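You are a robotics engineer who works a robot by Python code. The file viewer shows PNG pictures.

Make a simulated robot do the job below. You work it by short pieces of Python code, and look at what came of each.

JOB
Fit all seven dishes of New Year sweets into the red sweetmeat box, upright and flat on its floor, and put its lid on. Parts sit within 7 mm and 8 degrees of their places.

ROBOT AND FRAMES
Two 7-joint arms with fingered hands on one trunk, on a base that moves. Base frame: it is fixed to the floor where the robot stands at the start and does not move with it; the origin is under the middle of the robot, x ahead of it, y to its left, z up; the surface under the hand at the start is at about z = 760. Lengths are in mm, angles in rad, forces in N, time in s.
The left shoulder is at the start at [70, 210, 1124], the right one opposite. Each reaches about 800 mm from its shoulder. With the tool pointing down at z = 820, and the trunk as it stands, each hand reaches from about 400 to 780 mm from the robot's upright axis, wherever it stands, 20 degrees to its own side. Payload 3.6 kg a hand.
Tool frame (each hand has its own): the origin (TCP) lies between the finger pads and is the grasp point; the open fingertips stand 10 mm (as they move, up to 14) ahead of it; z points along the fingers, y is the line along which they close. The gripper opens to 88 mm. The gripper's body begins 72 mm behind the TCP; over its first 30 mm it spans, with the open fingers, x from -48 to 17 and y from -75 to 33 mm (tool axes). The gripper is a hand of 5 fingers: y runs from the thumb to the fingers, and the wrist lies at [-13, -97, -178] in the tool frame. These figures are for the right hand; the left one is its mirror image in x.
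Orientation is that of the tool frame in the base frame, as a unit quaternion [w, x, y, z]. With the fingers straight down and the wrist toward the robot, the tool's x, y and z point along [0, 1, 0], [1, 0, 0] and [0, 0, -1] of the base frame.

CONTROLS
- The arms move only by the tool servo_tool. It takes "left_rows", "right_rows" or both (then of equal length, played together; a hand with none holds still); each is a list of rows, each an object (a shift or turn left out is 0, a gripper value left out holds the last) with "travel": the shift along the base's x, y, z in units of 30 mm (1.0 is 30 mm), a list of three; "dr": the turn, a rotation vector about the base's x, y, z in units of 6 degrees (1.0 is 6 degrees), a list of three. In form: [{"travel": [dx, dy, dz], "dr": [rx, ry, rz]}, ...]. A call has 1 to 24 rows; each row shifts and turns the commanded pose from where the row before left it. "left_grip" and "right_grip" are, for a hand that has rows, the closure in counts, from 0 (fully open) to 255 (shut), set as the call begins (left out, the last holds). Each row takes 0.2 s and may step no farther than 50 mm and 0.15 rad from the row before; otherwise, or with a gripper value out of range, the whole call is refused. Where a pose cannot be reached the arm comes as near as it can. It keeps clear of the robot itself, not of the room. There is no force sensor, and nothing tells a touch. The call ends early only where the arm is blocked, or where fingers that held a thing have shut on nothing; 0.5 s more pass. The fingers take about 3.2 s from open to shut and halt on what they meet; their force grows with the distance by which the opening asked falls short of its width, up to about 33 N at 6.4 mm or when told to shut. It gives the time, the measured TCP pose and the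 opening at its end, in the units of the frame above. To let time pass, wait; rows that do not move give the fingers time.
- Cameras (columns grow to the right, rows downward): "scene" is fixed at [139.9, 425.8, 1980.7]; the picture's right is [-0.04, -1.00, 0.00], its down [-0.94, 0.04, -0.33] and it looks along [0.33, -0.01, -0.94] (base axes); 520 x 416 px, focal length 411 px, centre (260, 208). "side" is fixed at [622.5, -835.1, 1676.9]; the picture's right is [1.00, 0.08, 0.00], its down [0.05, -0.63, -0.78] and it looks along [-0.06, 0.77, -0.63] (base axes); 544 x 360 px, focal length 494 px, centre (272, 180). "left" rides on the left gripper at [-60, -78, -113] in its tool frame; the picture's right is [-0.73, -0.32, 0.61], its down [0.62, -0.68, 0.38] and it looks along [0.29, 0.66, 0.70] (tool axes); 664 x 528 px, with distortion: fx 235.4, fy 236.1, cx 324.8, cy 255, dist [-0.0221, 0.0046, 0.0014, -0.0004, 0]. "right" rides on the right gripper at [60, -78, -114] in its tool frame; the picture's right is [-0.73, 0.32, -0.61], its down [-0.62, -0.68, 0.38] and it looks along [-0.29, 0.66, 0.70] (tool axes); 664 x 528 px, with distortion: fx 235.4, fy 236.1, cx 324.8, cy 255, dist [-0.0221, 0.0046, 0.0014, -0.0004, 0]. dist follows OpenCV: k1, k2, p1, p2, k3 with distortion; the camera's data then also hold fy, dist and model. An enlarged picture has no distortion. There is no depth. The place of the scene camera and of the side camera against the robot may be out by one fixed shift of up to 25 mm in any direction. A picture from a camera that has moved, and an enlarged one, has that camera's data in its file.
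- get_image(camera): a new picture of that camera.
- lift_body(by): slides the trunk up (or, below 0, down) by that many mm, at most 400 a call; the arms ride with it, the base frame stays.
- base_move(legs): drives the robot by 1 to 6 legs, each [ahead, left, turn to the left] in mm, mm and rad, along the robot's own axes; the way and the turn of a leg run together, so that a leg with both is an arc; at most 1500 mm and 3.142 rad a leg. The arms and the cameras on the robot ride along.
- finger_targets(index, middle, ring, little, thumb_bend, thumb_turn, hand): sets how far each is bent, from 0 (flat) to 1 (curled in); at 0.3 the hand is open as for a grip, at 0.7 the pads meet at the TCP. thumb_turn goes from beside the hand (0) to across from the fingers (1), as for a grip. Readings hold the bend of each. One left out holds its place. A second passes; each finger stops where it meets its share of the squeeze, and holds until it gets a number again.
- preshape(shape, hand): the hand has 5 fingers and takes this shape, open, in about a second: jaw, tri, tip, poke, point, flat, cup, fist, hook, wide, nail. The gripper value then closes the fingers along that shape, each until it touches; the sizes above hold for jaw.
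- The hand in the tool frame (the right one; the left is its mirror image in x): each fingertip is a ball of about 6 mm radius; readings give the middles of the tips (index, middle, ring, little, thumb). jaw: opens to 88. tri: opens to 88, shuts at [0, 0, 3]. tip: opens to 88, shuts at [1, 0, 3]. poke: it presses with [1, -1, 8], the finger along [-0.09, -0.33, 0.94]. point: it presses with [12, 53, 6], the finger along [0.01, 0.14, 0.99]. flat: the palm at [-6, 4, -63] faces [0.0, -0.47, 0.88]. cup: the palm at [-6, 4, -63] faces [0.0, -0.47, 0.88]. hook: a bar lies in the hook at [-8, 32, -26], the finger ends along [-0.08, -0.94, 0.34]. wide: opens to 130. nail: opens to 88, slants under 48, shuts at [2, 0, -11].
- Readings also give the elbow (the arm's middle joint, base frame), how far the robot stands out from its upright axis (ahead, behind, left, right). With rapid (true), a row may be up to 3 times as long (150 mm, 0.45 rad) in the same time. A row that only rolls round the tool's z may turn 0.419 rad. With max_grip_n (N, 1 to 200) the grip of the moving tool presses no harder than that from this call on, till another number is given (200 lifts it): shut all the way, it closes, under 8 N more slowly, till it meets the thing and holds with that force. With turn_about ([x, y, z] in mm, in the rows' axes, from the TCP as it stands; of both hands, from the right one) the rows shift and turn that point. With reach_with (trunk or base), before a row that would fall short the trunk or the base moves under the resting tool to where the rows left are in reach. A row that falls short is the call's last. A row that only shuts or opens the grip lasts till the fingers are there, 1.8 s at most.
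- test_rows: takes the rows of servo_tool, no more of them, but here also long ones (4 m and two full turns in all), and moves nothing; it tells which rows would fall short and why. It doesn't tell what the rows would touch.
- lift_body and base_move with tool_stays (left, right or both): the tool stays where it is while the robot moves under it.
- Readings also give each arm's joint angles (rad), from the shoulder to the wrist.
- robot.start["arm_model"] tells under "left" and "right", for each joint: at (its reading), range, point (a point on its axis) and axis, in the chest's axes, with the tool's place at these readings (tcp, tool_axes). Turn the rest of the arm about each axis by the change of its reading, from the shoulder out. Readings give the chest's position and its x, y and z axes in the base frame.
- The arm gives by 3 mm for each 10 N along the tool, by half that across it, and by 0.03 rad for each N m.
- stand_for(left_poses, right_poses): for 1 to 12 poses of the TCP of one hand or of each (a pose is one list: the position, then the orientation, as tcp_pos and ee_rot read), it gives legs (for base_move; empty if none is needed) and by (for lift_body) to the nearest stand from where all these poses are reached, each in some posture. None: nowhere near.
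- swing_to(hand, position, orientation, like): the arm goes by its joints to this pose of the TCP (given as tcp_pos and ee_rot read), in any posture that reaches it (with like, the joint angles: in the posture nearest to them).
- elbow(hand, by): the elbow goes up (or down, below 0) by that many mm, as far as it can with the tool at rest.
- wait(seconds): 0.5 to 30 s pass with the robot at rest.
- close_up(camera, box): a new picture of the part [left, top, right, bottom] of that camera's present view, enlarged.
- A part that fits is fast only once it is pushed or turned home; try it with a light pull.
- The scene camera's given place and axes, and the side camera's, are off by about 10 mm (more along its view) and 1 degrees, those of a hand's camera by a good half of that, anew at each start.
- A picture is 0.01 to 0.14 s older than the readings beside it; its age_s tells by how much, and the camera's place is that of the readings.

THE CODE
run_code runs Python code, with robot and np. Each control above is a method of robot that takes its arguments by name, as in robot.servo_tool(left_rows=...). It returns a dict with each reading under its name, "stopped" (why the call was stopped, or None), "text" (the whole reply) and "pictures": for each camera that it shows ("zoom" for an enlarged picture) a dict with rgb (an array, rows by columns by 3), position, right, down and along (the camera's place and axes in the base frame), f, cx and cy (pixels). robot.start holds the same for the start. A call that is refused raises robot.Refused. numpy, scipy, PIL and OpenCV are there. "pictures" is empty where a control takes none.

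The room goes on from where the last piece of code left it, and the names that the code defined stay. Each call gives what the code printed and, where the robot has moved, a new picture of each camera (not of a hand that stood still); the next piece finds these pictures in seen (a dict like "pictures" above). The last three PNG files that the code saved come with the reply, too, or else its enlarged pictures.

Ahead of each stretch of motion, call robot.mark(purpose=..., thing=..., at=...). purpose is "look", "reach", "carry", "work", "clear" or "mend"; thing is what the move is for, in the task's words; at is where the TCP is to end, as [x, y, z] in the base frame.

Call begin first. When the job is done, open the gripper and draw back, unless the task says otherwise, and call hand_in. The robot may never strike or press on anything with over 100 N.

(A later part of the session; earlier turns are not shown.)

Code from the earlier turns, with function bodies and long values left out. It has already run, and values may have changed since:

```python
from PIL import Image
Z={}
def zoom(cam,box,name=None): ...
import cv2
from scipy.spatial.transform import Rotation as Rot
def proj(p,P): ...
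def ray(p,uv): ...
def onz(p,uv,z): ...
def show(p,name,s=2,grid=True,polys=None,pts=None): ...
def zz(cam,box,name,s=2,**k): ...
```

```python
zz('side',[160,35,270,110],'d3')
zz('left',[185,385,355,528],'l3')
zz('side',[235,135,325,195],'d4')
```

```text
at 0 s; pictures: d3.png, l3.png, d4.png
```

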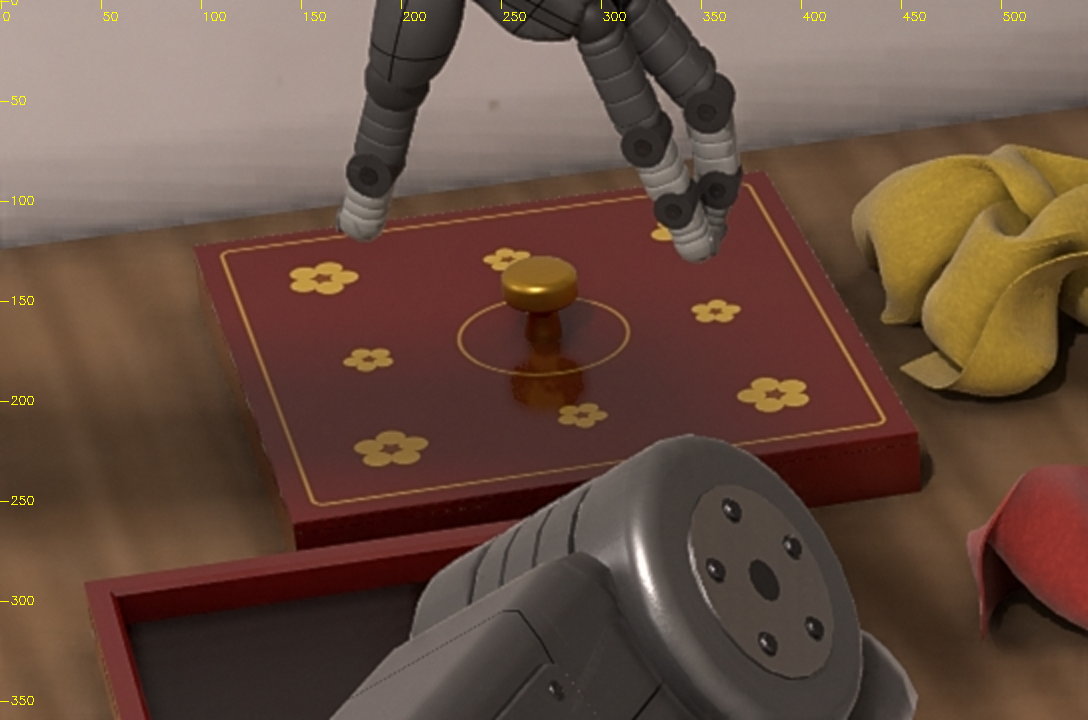

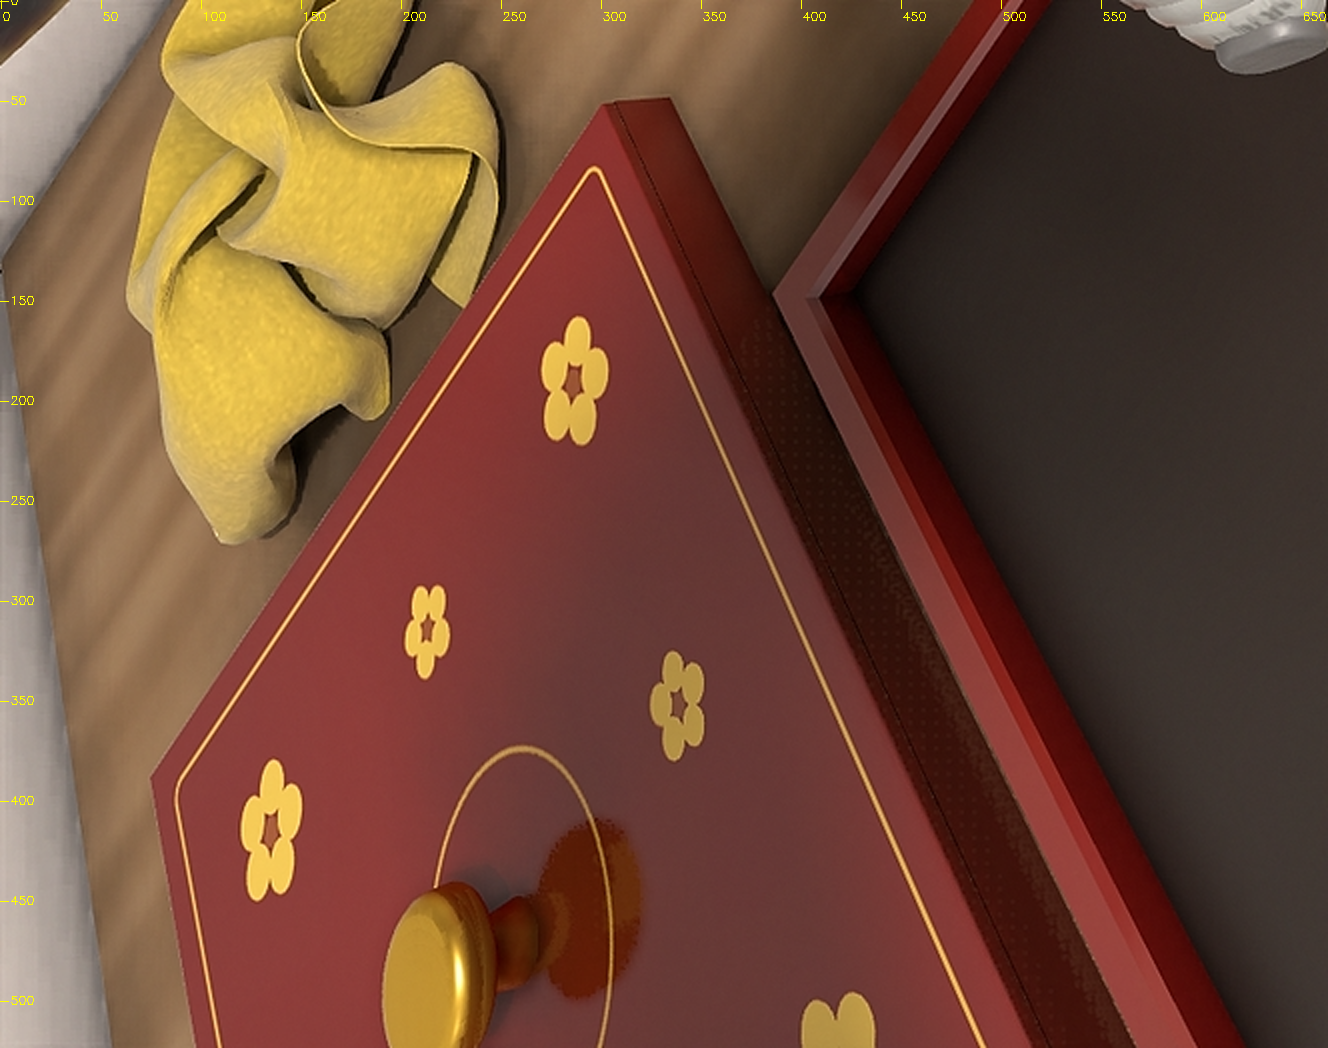

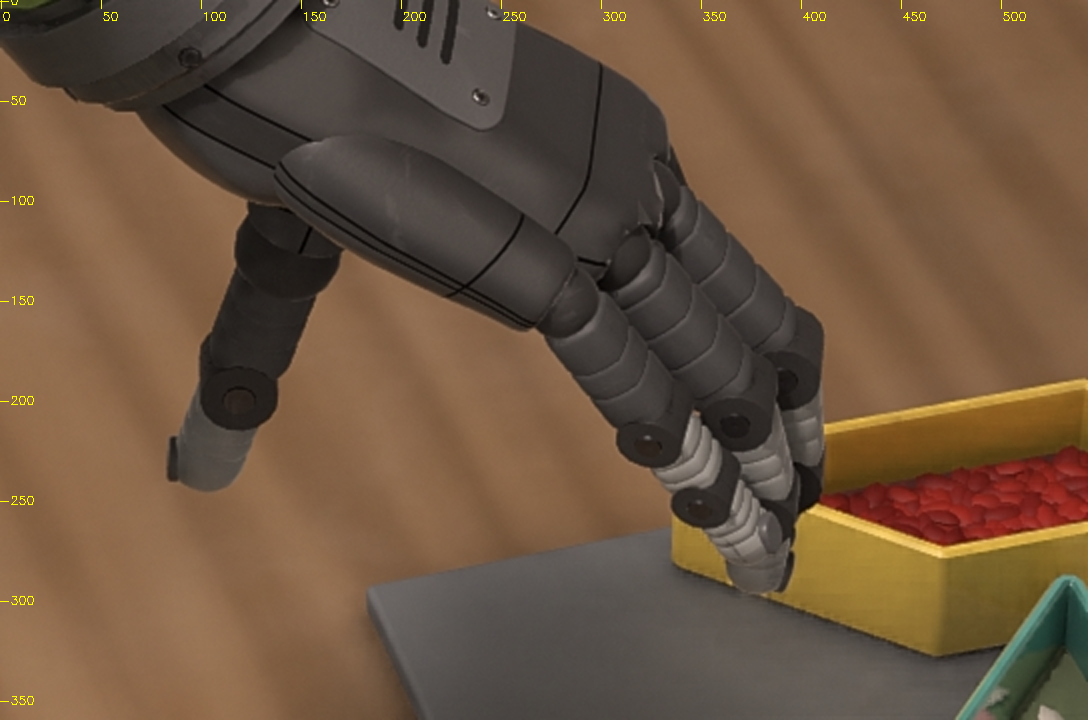

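```python
from scipy.optimize import least_squares
OBS={
's1':dict(B1r=(199,115),B1a=(121,268),B1b=(373,188),Pa=(326,300),Pb=(251,468),Pc=(386,725),Pd=(459,550),L1a=(473,469),L1r=(897,613),L1b=(1008,247),L2a=(395,92),L2r=(802,223),mA=(24,197)),
's2':dict(L1b=(299,578),L2r=(94,553),L2b=(203,212),Sa=(486,116),Sb=(336,220),Sc=(481,363),Sd=(631,255),Ma=(550,403),Mr=(472,641),B2a=(723,357),B2r=(707,523),B2b=(904,553),mC=(512,48)),
'd1':dict(B1r=(667,102),B1a=(495,42),B1b=(588,198),Pa=(461,157),Pb=(285,97),Pd=(190,207),L1a=(274,228),L1r=(90,484),L1b=(525,636),L2a=(700,226),L2r=(550,482),L2b=(1004,631)),
'd2':dict(Sa=(887,242),Sb=(725,94),Sc=(554,179),Sd=(714,334),Ma=(510,226),Mr=(218,115),Mb=(98,326),B2a=(584,392),B2r=(364,334),B2b=(324,506),mC=(1045,394),mD=(120,646)),
'r1':dict(B1r=(548,145),B1a=(360,120),B1b=(615,271),Pa=(497,271),Pb=(268,269),Pc=(73,487),Pd=(378,454),L1a=(466,428),L1r=(686,767),L1b=(961,632),L2a=(690,262),L2r=(859,520),L2b=(1046,462),Sb=(1105,522),Sa=(1191,545),Sc=(1125,627),Ma=(1142,670),Mr=(1032,742),Mb=(1144,914)),
'l1':dict(B1r=(109,719),B1a=(113,811),B1b=(239,646),Pa=(251,709),Pb=(270,819),Pc=(496,850),Pd=(458,723),L1a=(426,684),L1r=(875,432),L1b=(722,245),L2a=(218,604),L2r=(543,388),L2b=(458,241),Sb=(552,152),Sa=(603,33),Sc=(739,68),Ma=(813,23),Mr=(916,119),mA=(66,858),mB=(696,978)),
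'd4':dict(mB=(367,590),thR=(208,462)),
's3':dict(Xa=(149,262),Xb=(646,50),Xc=(856,544),Xd=(331,785),Db=(42,122),F4=(82,570)),
's4':dict(Xa=(783,171),Xd=(973,716),Da=(132,254),Db=(673,27),Dc=(857,549),Dd=(284,808),F1=(603,162),F2=(263,307),F3=(361,650),F4=(713,493),F5=(437,246),F6=(645,329),F7=(323,470),F8=(536,558),K=(461,395)),
'l2':dict(Xa=(158,568),Xb=(497,75),Xc=(1200,698),Db=(52,449),F1=(32,624),F6=(98,828)),
'l3':dict(Xa=(773,294),Da=(150,778),Db=(606,103),F1=(574,382),F2=(271,831),F5=(428,630),F6=(678,706),K=(420,985)),
'd3':dict(Xd=(85,583),Da=(765,171),Db=(917,433),Dc=(294,523),Dd=(194,247),F1=(773,394),F3=(323,278),F4=(391,448),F5=(716,311),F6=(582,414),F7=(507,259),F8=(368,359),K=(540,272),thL=(363,218)),
}
def q2R(q): return Rot.from_quat([q[1],q[2],q[3],q[0]]).as_matrix()
def R2q(R):
    q=Rot.from_matrix(R).as_quat();return [q[3],q[0],q[1],q[2]]
S0=robot.start
known={'thR':np.array(S0['right_tcp_pos'])+q2R(S0['right_ee_rot'])@np.array(S0['right_fingertips'][4]),
       'thL':np.array(S0['left_tcp_pos'])+q2R(S0['left_ee_rot'])@np.array(S0['left_fingertips'][4])}
camof={'s':0,'d':1,'r':2,'l':3}
def corr(p,c):
    # c: 3 shift (camera axes), 3 rotvec (camera axes)
    R=np.c_[p['right'],p['down'],p['along']]
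    q=dict(p);q['position']=p['position']+R@c[:3];R2=R@Rot.from_rotvec(c[3:6]).as_matrix()
    q['right'],q['down'],q['along']=R2.T;return q
names=sorted({n for o in OBS.values() for n in o if n not in known})
def grp(n):
    return {'m':0,'X':1,'D':2,'F':2,'K':3}.get(n[0],4)
z0=[764,780,790,820,795]
xy0=[]
for n in names:
    k=[k for k in OBS if n in OBS[k]][0];xy0.append(onz(Z[k],np.array(OBS[k][n])/2,z0[grp(n)])[0,:2])
def unpack(x):
    C=x[:24].reshape(4,6);zs=x[24:29];xy=x[29:].reshape(-1,2)
    P={n:np.r_[xy[i],zs[grp(n)]] for i,n in enumerate(names)};P.update(known);return C,zs,P
def res(x,verbose=False):
    C,zs,P=unpack(x);r=[]
    for k,o in OBS.items():
        p=corr(Z[k],C[camof[k[0]]])
        e=proj(p,[P[n] for n in o])-(np.array(list(o.values()))+.5)/2
        w=np.array([0.2 if n in known or n=='K' else 1 for n in o])[:,None]
        if verbose: print(k,np.round(np.sqrt((e**2).mean()),2),[(n,np.round(a,1)) for n,a in zip(o,e) if np.abs(a).max()>1.5])
        r.append((e*w/0.7).ravel())
    for i,(a,b) in enumerate([(18,.017),(18,.017),(4,.007),(4,.007)]):
        r.append(C[i,:3]/a);r.append(C[i,3:]/b)
    return np.concatenate(r)
sol=least_squares(res,np.r_[np.zeros(24),z0,np.ravel(xy0)],x_scale='jac')
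C,zs,PT=unpack(sol.x);res(sol.x,True)
np.set_printoptions(precision=3,suppress=True,linewidth=160)
print(C);print(zs)
for n in names: print(n,np.round(PT[n],1))
D=lambda a,b:round(np.linalg.norm(PT[a]-PT[b]),1)
for a in ['L1','L2','M','B1','B2']: print(a,D(a+'a',a+'r'),D(a+'b',a+'r'),D(a+'a',a+'b'))
for a in 'SPXD': print(a,[D(a+i,a+j) for i,j in ['ab','bc','cd','da','ac','bd']])
```

```text
s1 0.49 []
s2 0.52 []
d1 0.6 []
d2 0.32 []
r1 0.58 [('L2b', array([ 1.5, -0.3]))]
l1 0.58 []
d4 2.38 [('thR', array([ 1.6, -4.5]))]
s3 0.39 []
s4 0.35 [('K', array([-0. , -1.8]))]
l2 0.24 []
l3 0.34 []
d3 0.88 [('thL', array([-2.4,  3.7]))]
[[-9.444 16.174 19.464  0.002  0.     0.004]
 [ 0.474 13.349 24.11  -0.004 -0.006 -0.004]
 [-4.352 -9.065 -2.573  0.008 -0.006  0.009]
 [ 1.009 -3.162 -6.517 -0.009  0.007 -0.   ]]
[765.234 786.467 786.244 812.405 798.339]
B1a [755.2 323.1 798.3]
B1b [782.3 235.8 798.3]
B1r [813.3 292.9 798.3]
B2a [ 829.9 -132.8  798.3]
B2b [ 751.1 -180.2  798.3]
B2r [ 766.  -116.   798.3]
Da [ 330.4 1025.6  786.2]
Db [419.5 801.7 786.2]
Dc [197.2 712.5 786.2]
Dd [107.6 936.3 786.2]
F1 [361.3 828.  786.2]
F2 [305.6 967.3 786.2]
F3 [166.2 911.9 786.2]
F4 [221.8 772.7 786.2]
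F5 [328.4 896.  786.2]
F6 [289.7 805.4 786.2]
F7 [237.5 934.8 786.2]
F8 [198.8 843.8 786.2]
K [264.2 870.5 812.4]
L1a [676.  211.9 798.3]
L1b [750.8  24.8 798.3]
L1r [619.   80.  798.3]
L2a [819.  224.8 798.3]
L2b [894.5  38.4 798.3]
L2r [762.7  93.  798.3]
Ma [814.3 -69.5 798.3]
Mb [ 686.2 -120.   798.3]
Mr [725.  -30.  798.3]
Pa [740.5 255.  798.3]
Pb [679.3 284.8 798.3]
Pc [586.3 248.5 798.3]
Pd [647.5 218.9 798.3]
Sa [930.2 -66.7 798.3]
Sb [889.   -8.  798.3]
Sc [830.1 -49.3 798.3]
Sd [ 871.5 -107.8  798.3]
Xa [354.5 750.9 786.5]
Xb [442.2 527.4 786.5]
Xc [218.8 439.8 786.5]
Xd [130.7 663.  786.5]
mA [801.9 350.9 765.2]
mB [514.6 235.1 765.2]
mC [980.5 -94.9 765.2]
mD [ 694.3 -209.7  765.2]
L1 143.7 142.9 201.5
L2 143.4 142.7 201.2
M 97.7 97.9 137.7
B1 65.5 65.0 91.5
B2 66.0 65.9 92.0
S [np.float64(71.6), np.float64(72.0), np.float64(71.6), np.float64(71.7), np.float64(101.6), np.float64(101.3)]
P [np.float64(68.0), np.float64(99.9), np.float64(68.0), np.float64(99.8), np.float64(154.4), np.float64(73.2)]
X [np.float64(240.1), np.float64(240.0), np.float64(240.0), np.float64(240.4), np.float64(339.4), np.float64(339.7)]
D [np.float64(240.9), np.float64(239.6), np.float64(241.1), np.float64(240.0), np.float64(340.2), np.float64(339.7)]
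at 0 s; pictures: none, as the robot has not moved
```

```python
ZC={k:corr(Z[k],C[camof[k[0]]]) for k in Z}
def zat(k,uv,xy):
    p=ZC[k];d=ray(p,(np.array(uv)+.5)/2)[0];o=p['position']
    t=((np.array(xy[:2])-o[:2])@d[:2])/(d[:2]@d[:2]);q=o+t*d;return np.round(q[2],1),np.round(np.linalg.norm(q[:2]-xy[:2]),1)
Xc0=np.mean([PT['X'+i] for i in 'abcd'],0)
eu=(PT['Xa']+PT['Xb']-PT['Xc']-PT['Xd']);eu/=np.linalg.norm(eu);ev=np.array([-eu[1],eu[0],0])
print(Xc0,np.degrees(np.arctan2(eu[1],eu[0])))
def tob(P): P=np.array(P)-Xc0;return np.array([P@eu,P@ev])
for k,uv in [('l3',(806,297)),('l2',(499,104)),('l2',(1141,690)),('s3',(171,270)),('s3',(344,756)),('s3',(831,536)),('s3',(636,71))]:
    print(k,'chamfer top',tob(onz(ZC[k],(np.array(uv)+.5)/2,zs[1])[0]))
for k,uv in [('l3',(820,297)),('l2',(502,113)),('l2',(1126,686)),('s3',(178,275)),('s3',(348,749))]:
    print(k,'chamfer bot',[tob(onz(ZC[k],(np.array(uv)+.5)/2,zs[1]-h)[0]) for h in (2,3,4)])
for k,uv in [('l3',(855,295)),('l2',(512,127)),('l2',(210,568)),('d3',(130,626))]:
    print(k,'floor',[tob(onz(ZC[k],(np.array(uv)+.5)/2,zs[1]-h)[0]) for h in (14,16,18,20)])
print('box bottom',zat('l2',(1201,678),PT['Xc']), 'lid bottom',zat('l3',(670,98),PT['Db']),zat('d3',(920,490),PT['Db']))
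for k,a,b in [('d1',(400,604),(400,674)),('d2',(714,338),(699,400)),('d2',(326,511),(317,571)),('l1',(916,123),(912,207)),('d1',(190,211),(188,277)),('r1',(72,492),(97,549))]:
    P=onz(ZC[k],(np.array(a)+.5)/2,zs[4])[0];print('dish bottom',zat(k,b,P))
for k,a,b in [('d2',(725,98),(717,138)),('d2',(220,120),(217,157)),('d1',(274,232),(272,272))]:
    P=onz(ZC[k],(np.array(a)+.5)/2,zs[4])[0];print('fill level',zat(k,b,P))
print('knob');Kc=np.mean([PT['D'+i] for i in 'abcd'],0);print(Kc)
for uv in [(540,272),(540,293),(543,336)]: print(zat('d3',uv,Kc))
print(np.linalg.norm(np.diff(onz(ZC['d3'],np.array([(502,285),(578,283)])/2,810),axis=0)),np.linalg.norm(np.diff(onz(ZC['d3'],np.array([(525,330),(562,329)])/2,790),axis=0)))
print('wall', np.linalg.norm(np.diff(onz(ZC['s2'],np.array([(560,181),(554,187)])/2,798),axis=0)))
zz('scene',[385,90,420,122],'s5')
zz('side',[200,55,232,80],'d5')
zz('side',[352,275,402,318],'d6')
```

```text
[286.529 595.286 786.467] 21.42037372595048
l3 chamfer top [112.485 112.08 ]
l2 chamfer top [ 112.521 -112.222]
l2 chamfer top [-111.699 -112.061]
s3 chamfer top [111.787 112.131]
s3 chamfer top [-111.781  111.397]
s3 chamfer top [-112.229 -111.339]
s3 chamfer top [ 112.602 -111.822]
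l3 chamfer bot [array([110.444, 110.058]), array([110.991, 110.861]), array([111.538, 111.664])]
l2 chamfer bot [array([ 110.409, -109.986]), array([ 110.956, -109.773]), array([ 111.503, -109.561])]
l2 chamfer bot [array([-109.471, -109.904]), array([-109.514, -109.692]), array([-109.557, -109.479])]
s3 chamfer bot [array([108.939, 110.339]), array([109.205, 110.512]), array([109.471, 110.685])]
s3 chamfer bot [array([-109.688,  109.254]), array([-109.609,  109.426]), array([-109.53 ,  109.598])]
l3 floor [array([109.342, 110.192]), array([110.397, 111.749]), array([111.451, 113.306]), array([112.506, 114.863])]
l2 floor [array([ 109.989, -106.009]), array([ 111.047, -105.577]), array([ 112.105, -105.145]), array([ 113.163, -104.712])]
l2 floor [array([109.261, 109.655]), array([110.315, 111.209]), array([111.369, 112.763]), array([112.423, 114.317])]
d3 floor [array([-107.281,  108.318]), array([-107.056,  111.851]), array([-106.831,  115.385]), array([-106.606,  118.919])]
box bottom (np.float64(765.0), np.float64(0.3)) lid bottom (np.float64(762.0), np.float64(0.2)) (np.float64(761.6), np.float64(0.7))
dish bottom (np.float64(768.5), np.float64(2.6))
dish bottom (np.float64(769.1), np.float64(0.7))
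dish bottom (np.float64(769.8), np.float64(0.5))
dish bottom (np.float64(769.8), np.float64(1.1))
dish bottom (np.float64(769.0), np.float64(0.8))
dish bottom (np.float64(768.0), np.float64(0.2))
fill level (np.float64(779.6), np.float64(0.8))
fill level (np.float64(780.9), np.float64(0.6))
fill level (np.float64(780.7), np.float64(0.5))
knob
[263.69  869.015 786.244]
(np.float64(813.7), np.float64(0.6))
(np.float64(804.8), np.float64(0.1))
(np.float64(786.3), np.float64(0.3))
29.679344685565724 14.55400257457261
wall 3.4233034460253124
at 0 s; pictures: s5.png, d5.png, d6.png
```

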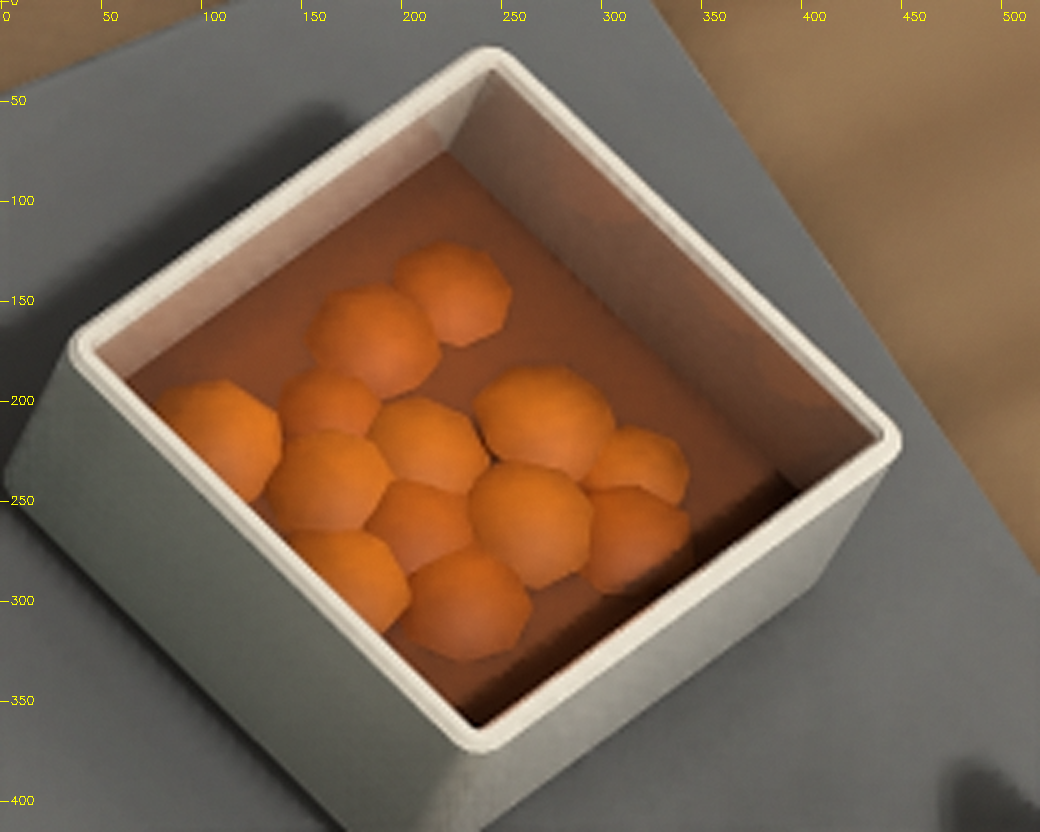

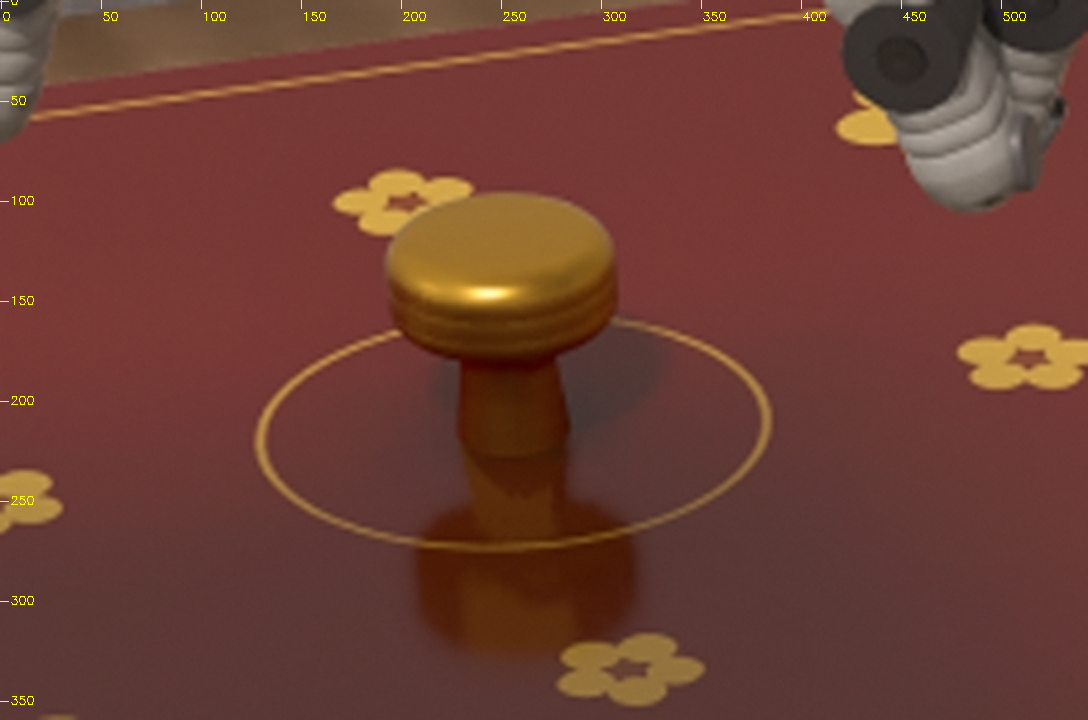

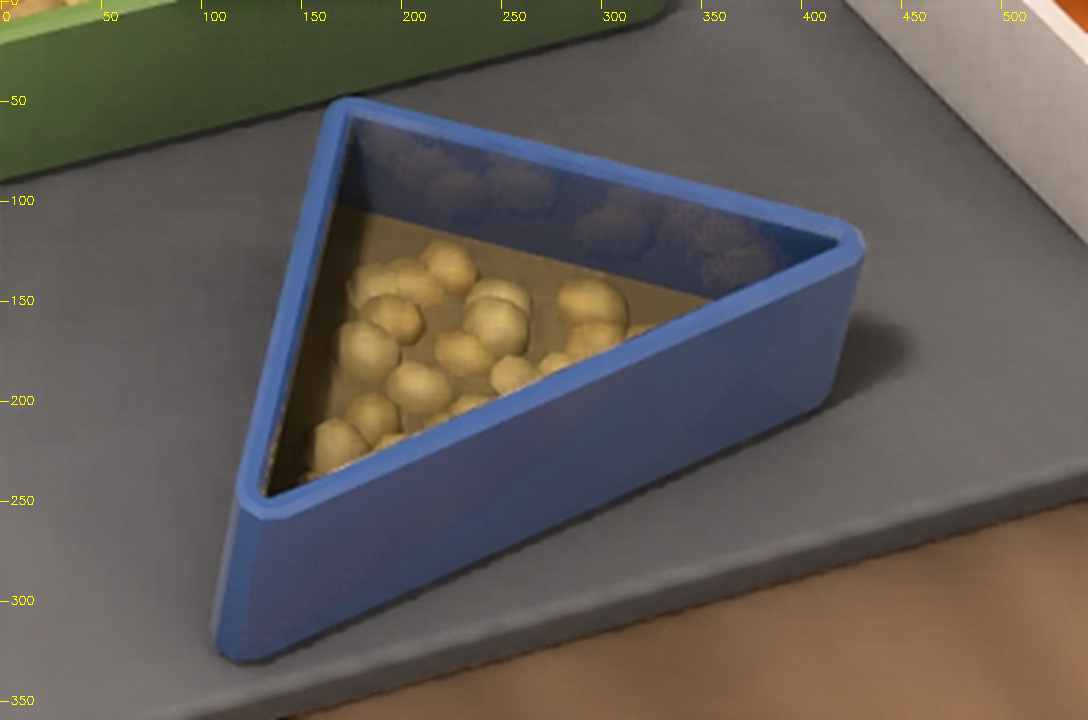

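```python
TH=np.arctan2(eu[1],eu[0])
def tot(P): P=np.array(P);return np.array([P@eu,P@ev,P[2]])
def fromt(u,v,z=0): return u*eu+v*ev+np.array([0,0,z])
sc=corr(S0['pictures']['scene'],C[0]);sd=corr(S0['pictures']['side'],C[1])
show(sc,'a');show(sd,'b')
for uv in [(419,67),(9,230),(90,416),(300,318),(510,220)]: print('table',tot(onz(sc,uv,764)[0]))
for uv in [(146,62),(287,44),(503,321),(216,358)]: print('table side',tot(onz(sd,uv,764)[0]))
for z in (1150,1200,1250,1300):
    print(z,[tot(onz(sc,uv,z)[0]) for uv in [(0,205),(520,8)]],[tot(onz(sd,uv,z)[0]) for uv in [(467,110),(336,0)]])
for z in (150,250): print('base',[onz(sc,uv,z)[0] for uv in [(365,323),(311,360),(425,345)]],[onz(sd,uv,z)[0] for uv in [(175,325),(130,292)]])
for n in names:
    if n[0] in 'BLMPSK': print(n,np.round(tot(PT[n])[:2]),end='; ')
print(tot(Xc0))
AM=S0['arm_model']
def fk(h,q,full=False):
    m=AM[h];R=np.eye(3);t=np.zeros(3);pts=[]
    for i in range(7):
        p=np.array(m['point'][i]);a=np.array(m['axis'][i]);a=a/np.linalg.norm(a)
        pts.append(R@p+t)
        Ri=cv2.Rodrigues(a*(q[i]-m['at'][i]))[0]
        t=R@(p-Ri@p)+t;R=R@Ri
    P=R@np.array(m['tcp'])+t;Rt=R@np.array(m['tool_axes']).T
    return (P,Rt,np.array(pts)) if full else (P,Rt)
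for h in('left','right'):
    P,R,pts=fk(h,AM[h]['at'],True);print(np.linalg.norm(pts[3]-pts[1]),np.linalg.norm(pts[5]-pts[3]),R.T@(pts[5]-P))
    q=np.array(AM[h]['at']);q[3]=0.035;pts=fk(h,q,True)[2];print(np.linalg.norm(pts[5]-pts[1]))
```

```text
table [ 923.93  -533.358  764.   ]
table [910.985 911.504 764.   ]
table [320.653 827.219 764.   ]
table [323.127 217.645 764.   ]
table [ 326.011 -493.149  764.   ]
table side [319.55  905.234 764.   ]
table side [913.323 905.847 764.   ]
table side [ 919.39  -543.051  764.   ]
table side [ 324.405 -453.735  764.   ]
1150 [array([ 769.193,  737.69 , 1150.   ]), array([ 768.133, -571.015, 1150.   ])] [array([ 876.607, -310.847, 1150.   ]), array([ 865.906,  325.864, 1150.   ])]
1200 [array([ 738.974,  714.131, 1200.   ]), array([ 737.979, -513.486, 1200.   ])] [array([ 816.908, -379.08 , 1200.   ]), array([ 807.274,  194.131, 1200.   ])]
1250 [array([ 708.754,  690.572, 1250.   ]), array([ 707.825, -455.957, 1250.   ])] [array([ 757.209, -447.313, 1250.   ]), array([ 748.642,   62.398, 1250.   ])]
1300 [array([ 678.534,  667.013, 1300.   ]), array([ 677.67 , -398.428, 1300.   ])] [array([ 697.509, -515.546, 1300.   ]), array([ 690.01 ,  -69.334, 1300.   ])]
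base [array([235.641, -12.635, 150.   ]), array([ 98.177, 228.512, 150.   ]), array([ 137.106, -251.431,  150.   ])] [array([194.764, 170.985, 150.   ]), array([ -7.511, 298.905, 150.   ])]
base [array([229.876,  12.17 , 250.   ]), array([100.02 , 239.971, 250.   ]), array([ 136.794, -213.412,  250.   ])] [array([223.233, 104.661, 250.   ]), array([ 34.432, 224.061, 250.   ])]
B1a [821.  25.]; B1b [814. -66.]; B1r [864. -24.]; B2a [ 724. -427.]; B2b [ 633. -442.]; B2r [ 671. -388.]; K [564. 714.]; L1a [707. -50.]; L1b [ 708. -251.]; L1r [ 605. -152.]; L2a [845. -90.]; L2b [ 847. -291.]; L2r [ 744. -192.]; Ma [ 733. -362.]; Mb [ 595. -362.]; Mr [ 664. -293.]; Pa [782. -33.]; Pb [736.  17.]; Pc [637.  17.]; Pd [683. -33.]; Sa [ 842. -402.]; Sb [ 825. -332.]; Sc [ 755. -349.]; Sd [ 772. -419.]; [484.141 449.525 786.467]
308.15841705200916 292.64293943302306 [  12.653  -96.956 -177.881]
598.8994710197757
308.11553028044534 292.7229577604053 [ -12.53   -96.899 -177.912]
598.9341042901239
at 0 s; pictures: a.png, b.png
```

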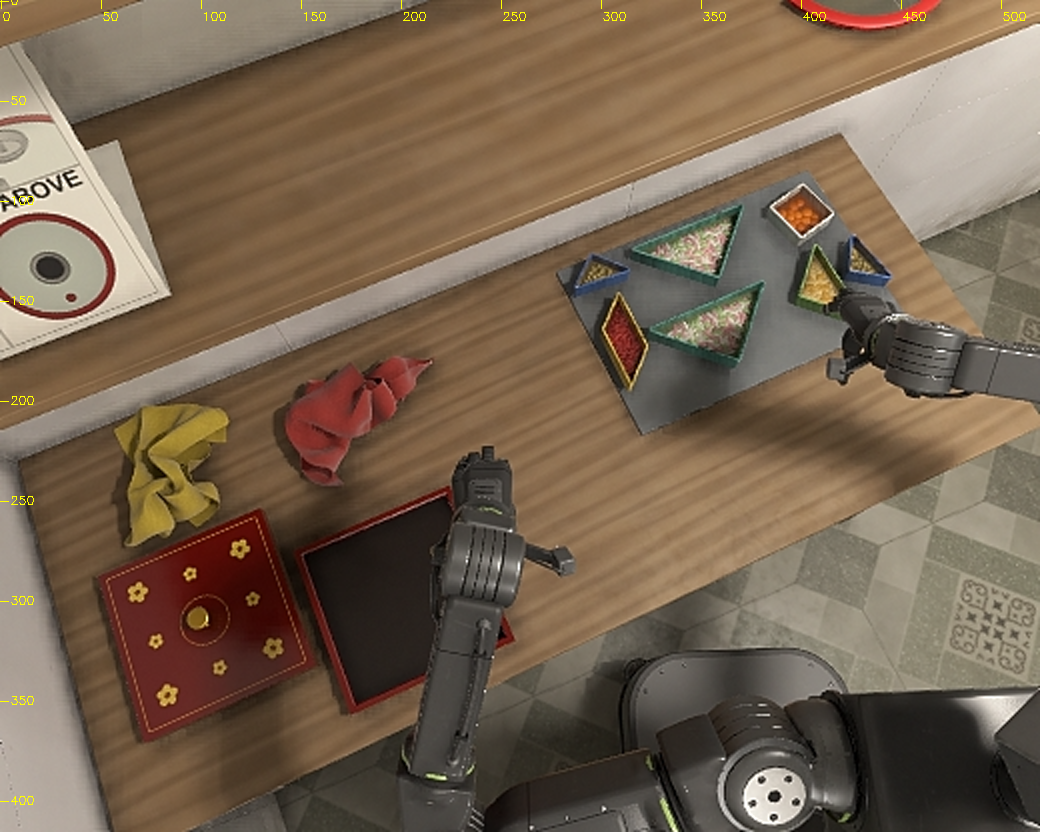

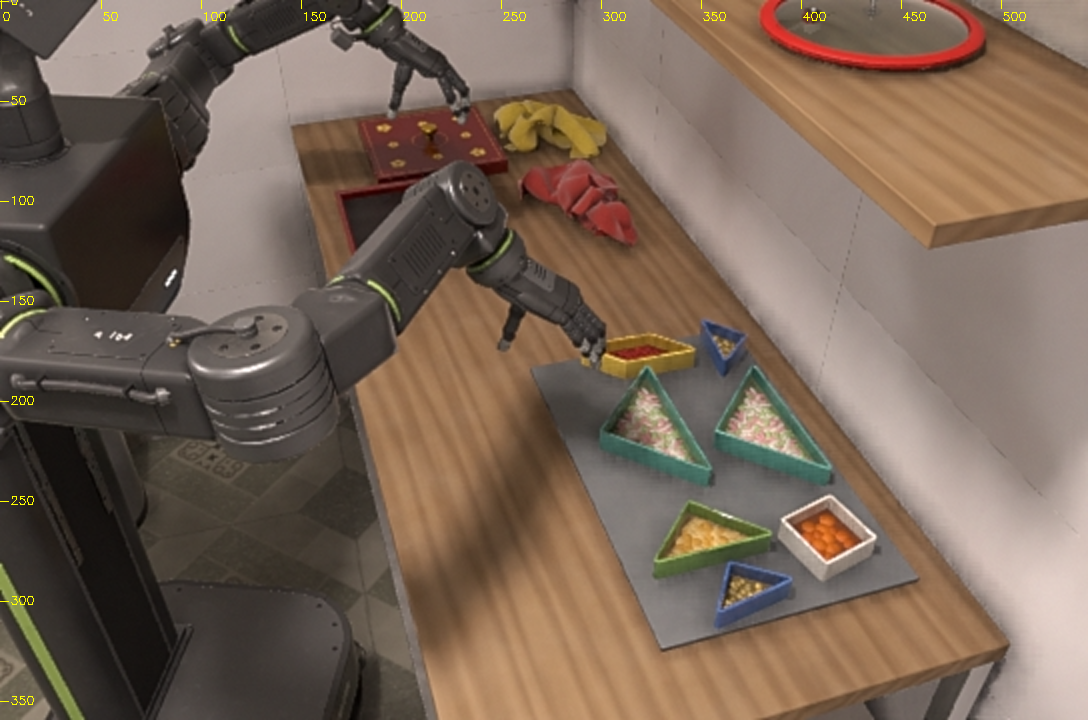

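```python
def Rdown(psi):
    y=np.array([np.cos(psi),np.sin(psi),0]);z=np.array([0,0,-1.]);return np.c_[np.cross(y,z),y,z]
rng=np.random.default_rng(0)
def fkb(h,Q):
    m=AM[h];n=len(Q);R=np.tile(np.eye(3),(n,1,1));t=np.zeros((n,3));pts=[];ax=[]
    for i in range(7):
        p=np.array(m['point'][i]);a=np.array(m['axis'][i]);a=a/np.linalg.norm(a)
        pts.append(R@p+t);ax.append(R@a)
        Ri=Rot.from_rotvec(np.outer(Q[:,i]-m['at'][i],a)).as_matrix()
        t=np.einsum('nij,nj->ni',R,p-Ri@p)+t;R=R@Ri
    U,_,Vt=np.linalg.svd(np.array(m['tool_axes']).T)
    return R@np.array(m['tcp'])+t,R@(U@Vt),np.stack(pts,1),np.stack(ax,1)
def ikb(h,P,Rt,Q,it=60,marg=0.08):
    lim=np.array(AM[h]['range']);lo=lim[:,0]+marg;hi=lim[:,1]-marg;lo[3]=0.4 if marg>0.01 else lo[3]
    Q=np.clip(Q.copy(),lo,hi)
    for k in range(it):
        p,R,pts,ax=fkb(h,Q)
        e=np.c_[(P-p)/300,Rot.from_matrix(Rt@R.transpose(0,2,1)).as_rotvec()]
        J=np.concatenate([np.cross(ax,p[:,None]-pts)/300,ax],2).transpose(0,2,1)
        for _ in range(2):
            dq=(J.transpose(0,2,1)@np.linalg.solve(J@J.transpose(0,2,1)+0.003*np.eye(6),e[...,None]))[...,0]
            J=J*(~(((Q<=lo+1e-6)&(dq<0))|((Q>=hi-1e-6)&(dq>0))))[:,None,:]
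        dq/=np.maximum(1,np.abs(dq).max(1,keepdims=True)/0.4)
        Q=np.clip(Q+dq,lo,hi)
    return Q,np.linalg.norm(e,axis=1)*300
bu,bv=484.1,449.5
T={'Lf_pick':(846,-190,0),'Lf_put':(bu+107,bv,0),'Ll_pick':(707,-150,0),'Ll_put':(bu,bv+107,90),'Bo_pick':(817,-20,-4),'Bo_put':(bu-107,bv+55,0),
 'S_pick':(763,-384,14),'S_put':(bu-81,bv-25,45),'P_pick':(709,-33,90),'P_put':(bu+27,bv-107,90),'M_pick':(640,-317,-45),'M_put':(bu-73,bv-107,90),
 'Bi1_pick':(679,-434,100),'Bi1_put':(bu,bv-52,90),'Bi2_pick':(652,-415,-35),'Bi2_put':(bu-25,bv-28,-45),'Bi3_pick':(697,-407,55),'Bi3_put':(bu+25,bv-28,45),'Bi4_pick':(679,-434,-80),'Bi4_put':(bu,bv-52,-90)}
def evalstands(h,stands,T=T,z=830,ns=3):
    P=[];R=[]
    for (u,v,th,zc) in stands:
        Rb=Rot.from_euler('z',th,degrees=True).as_matrix()
        for (a,b,ps) in T.values():
            P.append(Rb.T@np.array([a-u,b-v,z-zc]));R.append(Rdown(np.radians(ps-th)))
    P=np.array(P);R=np.array(R);E=[]
    s=1 if h=='right' else -1
    for q in [[1.2,.4,-1.3*s,1.2,-2*s,1.*s,-1.7*s],[0.,1.0,-.8*s,1.,-1.*s,.8*s,-.5*s],[0.8,.6,-0.5*s,1.,0,.8*s,0]][:ns]:
        E.append(ikb(h,P,R,np.tile(q,(len(P),1)),it=40)[1])
    return np.min(E,0).reshape(len(stands),-1)
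import itertools,time
t0=time.time()
for h,ths in(('right',[20,35,50]),('left',[-10,-21.4,-35])):
    st=[]
    for su,sv,th,zc in itertools.product([200,250,300],[-100,-50,0,50],ths,[1124,1200]):
        Rb=Rot.from_euler('z',th,degrees=True).as_matrix();o=Rb@[68,210 if h=='left' else -210,0]
        st.append((su-o[0],sv-o[1],th,zc))
    E=evalstands(h,st)
    sco=E[:,:12].sum(1)+E[:,12:].reshape(-1,4,2).sum(2).min(1)
    for i in np.argsort(sco)[:14]: print(h,np.round(st[i]),round(sco[i],1),{n:round(e) for n,e in zip(T,E[i]) if e>1})
print(time.time()-t0)
```

```text
right [  95.  133.   50. 1124.] 11.9 {'S_pick': 9, 'M_put': 3, 'Bi1_pick': 116, 'Bi3_pick': 70, 'Bi4_put': 26}
right [  95.   83.   50. 1200.] 13.0 {'Bi1_pick': 98, 'Bi2_put': 13, 'Bi3_pick': 30, 'Bi4_put': 33}
right [  45.   33.   50. 1124.] 14.6 {'Bi1_pick': 84, 'Bi2_put': 38, 'Bi3_pick': 15, 'Bi4_put': 79}
right [  95.   83.   50. 1124.] 16.3 {'Bi1_pick': 96, 'Bi2_put': 16, 'Bi3_pick': 33, 'Bi4_put': 47}
right [  95.   33.   50. 1124.] 18.4 {'Bo_put': 18, 'Bi1_pick': 67, 'Bi2_put': 35, 'Bi4_put': 67}
right [  95.   33.   50. 1200.] 20.4 {'Bo_put': 20, 'Bi1_pick': 67, 'Bi2_put': 31, 'Bi4_put': 56}
right [  95.  133.   50. 1200.] 25.2 {'S_pick': 25, 'Bi1_pick': 130, 'Bi3_pick': 63, 'Bi4_put': 13}
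right [  45.   33.   50. 1200.] 26.3 {'Bo_put': 1, 'Bi1_pick': 87, 'Bi2_put': 31, 'Bi3_pick': 24, 'Bi4_put': 70}
right [  45.   83.   50. 1124.] 27.7 {'S_pick': 6, 'Bi1_pick': 109, 'Bi2_put': 22, 'Bi3_pick': 48, 'Bi4_put': 56}
right [  45.   83.   50. 1200.] 36.1 {'S_pick': 22, 'Bi1_pick': 116, 'Bi2_put': 14, 'Bi3_pick': 54, 'Bi4_put': 44}
right [ 124.  183.   35. 1124.] 37.4 {'Bo_put': 26, 'S_pick': 9, 'M_put': 2, 'Bi1_pick': 116, 'Bi3_pick': 74, 'Bi4_put': 12}
right [  74.  183.   35. 1124.] 37.5 {'Bo_put': 1, 'S_pick': 36, 'Bi1_pick': 134, 'Bi3_pick': 71, 'Bi4_put': 27}
right [  74.  133.   35. 1124.] 37.8 {'Bo_put': 21, 'S_pick': 6, 'Bi1_pick': 107, 'Bi2_put': 11, 'Bi3_pick': 39, 'Bi4_put': 47}
right [  45.  133.   50. 1124.] 46.1 {'S_pick': 36, 'Bi1_pick': 135, 'Bi2_put': 10, 'Bi3_pick': 82, 'Bi4_put': 43}
left [  74. -133.  -35. 1200.] 15.1 {'S_pick': 7, 'Bi1_pick': 115, 'Bi2_put': 8, 'Bi3_pick': 114, 'Bi4_put': 60}
left [  74. -183.  -35. 1200.] 34.2 {'Lf_put': 2, 'Bo_put': 2, 'Bi1_pick': 87, 'Bi2_put': 29, 'Bi3_pick': 36, 'Bi4_put': 50}
left [  97. -245.  -10. 1124.] 35.5 {'Lf_put': 5, 'P_pick': 19, 'Bi1_pick': 148, 'Bi2_put': 12, 'Bi3_pick': 67, 'Bi4_put': 73}
left [  24. -183.  -35. 1124.] 36.4 {'Lf_put': 5, 'Bi1_pick': 106, 'Bi2_put': 51, 'Bi3_pick': 32, 'Bi4_put': 111}
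left [ 110. -221.  -21. 1124.] 40.7 {'P_pick': 18, 'Bi1_pick': 213, 'Bi2_put': 47, 'Bi3_pick': 23, 'Bi4_put': 133}
left [ 110. -221.  -21. 1200.] 43.3 {'Lf_put': 2, 'Bo_put': 3, 'P_pick': 31, 'Bi1_pick': 177, 'Bi2_put': 8, 'Bi3_pick': 77, 'Bi4_put': 49}
left [  97. -195.  -10. 1124.] 44.9 {'S_pick': 21, 'P_pick': 24, 'Bi1_pick': 172, 'Bi3_pick': 95, 'Bi4_put': 43}
left [  24. -133.  -35. 1200.] 48.3 {'Lf_pick': 10, 'S_pick': 38, 'Bi1_pick': 126, 'Bi3_pick': 75, 'Bi4_pick': 13, 'Bi4_put': 85}
left [  74.  -83.  -35. 1200.] 50.3 {'S_pick': 36, 'P_pick': 14, 'Bi1_pick': 154, 'Bi3_pick': 163, 'Bi4_pick': 7, 'Bi4_put': 43}
left [ 124.  -83.  -35. 1124.] 52.1 {'P_pick': 11, 'M_put': 12, 'Bi1_pick': 171, 'Bi2_put': 53, 'Bi3_pick': 119, 'Bi4_put': 29}
left [  74. -133.  -35. 1124.] 56.3 {'P_pick': 5, 'Bi1_pick': 165, 'Bi2_put': 51, 'Bi3_pick': 86, 'Bi4_put': 70}
left [ 110. -171.  -21. 1200.] 56.9 {'S_pick': 6, 'P_pick': 51, 'Bi1_pick': 123, 'Bi3_pick': 114, 'Bi4_put': 108}
left [  24. -133.  -35. 1124.] 57.2 {'S_pick': 21, 'Bi1_pick': 130, 'Bi2_put': 36, 'Bi3_pick': 83, 'Bi4_put': 91}
left [  60. -171.  -21. 1200.] 58.2 {'Lf_pick': 10, 'S_pick': 38, 'P_pick': 10, 'Bi1_pick': 227, 'Bi3_pick': 106, 'Bi4_pick': 13, 'Bi4_put': 33}
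2.298380136489868
at 0 s; pictures: none, as the robot has not moved
```

```python
for uv in [(312,332),(318,328),(330,326),(315,340),(400,326),(420,340)]:
    P=onz(sc,uv,180)[0];print(P,np.hypot(*P[:2]))
def pose(u,v,z,psi): return list(map(float,fromt(u,v,z)))+list(map(float,R2q(Rdown(np.radians(psi)+TH))))
G1=['M_pick','M_put','S_pick','S_put','Bi3_pick','Bi3_put','P_pick','P_put'];G2=['Lf_pick','Lf_put','Ll_pick','Ll_put','Bo_pick','Bo_put']
T['S2_put']=(bu-29,bv-25,135)
for G in (G1+['S2_put'],G2,G1+G2):
    st=list(itertools.product([0,20,40],range(-80,200,25),[30,40,50,60,70],[1080,1124,1170,1220]))
    E=evalstands('right',st,{g:T[g] for g in G},z=820,ns=2);sco=E.sum(1)
    print(G,(sco<0.5).sum())
    for i in np.argsort(sco)[:8]: print(st[i],round(sco[i],1),{n:round(e) for n,e in zip(G,E[i]) if e>1})
    if (sco<.5).any(): print('mean',np.array(st)[sco<.5].mean(0),np.array(st)[sco<.5].min(0),np.array(st)[sco<.5].max(0))
for G in (G1,G2,G1[:6]+G2):
    r=robot.stand_for(right_poses=[pose(T[g][0],T[g][1],820,T[g][2]) for g in G]);print(r['text'])
```

```text
[207.141 218.805 180.   ] 301.30161014086457
[222.009 192.55  180.   ] 293.8766295981995
[227.929 141.92  180.   ] 268.5014833292271
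[175.128 209.097 180.   ] 272.7474004462894
[ 215.886 -149.227  180.   ] 262.4416264521942
[ 157.274 -222.886  180.   ] 272.78792791133606
['M_pick', 'M_put', 'S_pick', 'S_put', 'Bi3_pick', 'Bi3_put', 'P_pick', 'P_put', 'S2_put'] 24
(40, -80, 60, 1124) 0.0 {}
(40, -80, 60, 1080) 0.0 {}
(40, -55, 60, 1080) 0.0 {}
(40, -55, 50, 1124) 0.0 {}
(40, -80, 60, 1170) 0.0 {}
(20, -30, 50, 1170) 0.0 {}
(40, -5, 50, 1124) 0.0 {}
(20, -30, 50, 1124) 0.0 {}
mean [  32.5    -45.625   54.167 1122.917] [   0  -80   40 1080] [  40   20   70 1220]
['Lf_pick', 'Lf_put', 'Ll_pick', 'Ll_put', 'Bo_pick', 'Bo_put'] 85
(40, 95, 70, 1124) 0.0 {}
(40, 45, 50, 1080) 0.0 {}
(40, 70, 70, 1080) 0.0 {}
(40, 20, 60, 1124) 0.0 {}
(20, -5, 60, 1080) 0.0 {}
(0, 20, 70, 1170) 0.0 {}
(40, 70, 70, 1124) 0.0 {}
(20, 20, 60, 1080) 0.0 {}
mean [  28.941   27.059   65.176 1135.906] [   0  -55   50 1080] [  40  145   70 1220]
['M_pick', 'M_put', 'S_pick', 'S_put', 'Bi3_pick', 'Bi3_put', 'P_pick', 'P_put', 'Lf_pick', 'Lf_put', 'Ll_pick', 'Ll_put', 'Bo_pick', 'Bo_put'] 0
(40, -30, 60, 1080) 6.8 {'Bi3_pick': 7}
(40, -55, 70, 1080) 13.0 {'Bi3_pick': 13}
(40, 20, 50, 1124) 14.8 {'Bi3_pick': 11, 'Bo_put': 4}
(20, -30, 60, 1080) 17.0 {'Bi3_pick': 13, 'Ll_put': 4}
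(20, -80, 70, 1080) 17.6 {'Bi3_pick': 5, 'Ll_put': 11, 'Bo_put': 2}
(40, -30, 60, 1170) 18.3 {'Bi3_pick': 5, 'Ll_put': 13}
(40, -30, 60, 1124) 19.9 {'Bi3_pick': 17, 'Ll_put': 3}
(40, -55, 60, 1080) 25.3 {'Ll_put': 16, 'Bo_put': 9}
legs: [[75.0, -75.0, 0.0], [0.0, 0.0, 1.571]]
by: -100.0
legs: [[0.0, 150.0, 0.0], [0.0, 0.0, 1.047]]
by: -100.0
legs: None
by: None
at 0 s; pictures: scene, side
```

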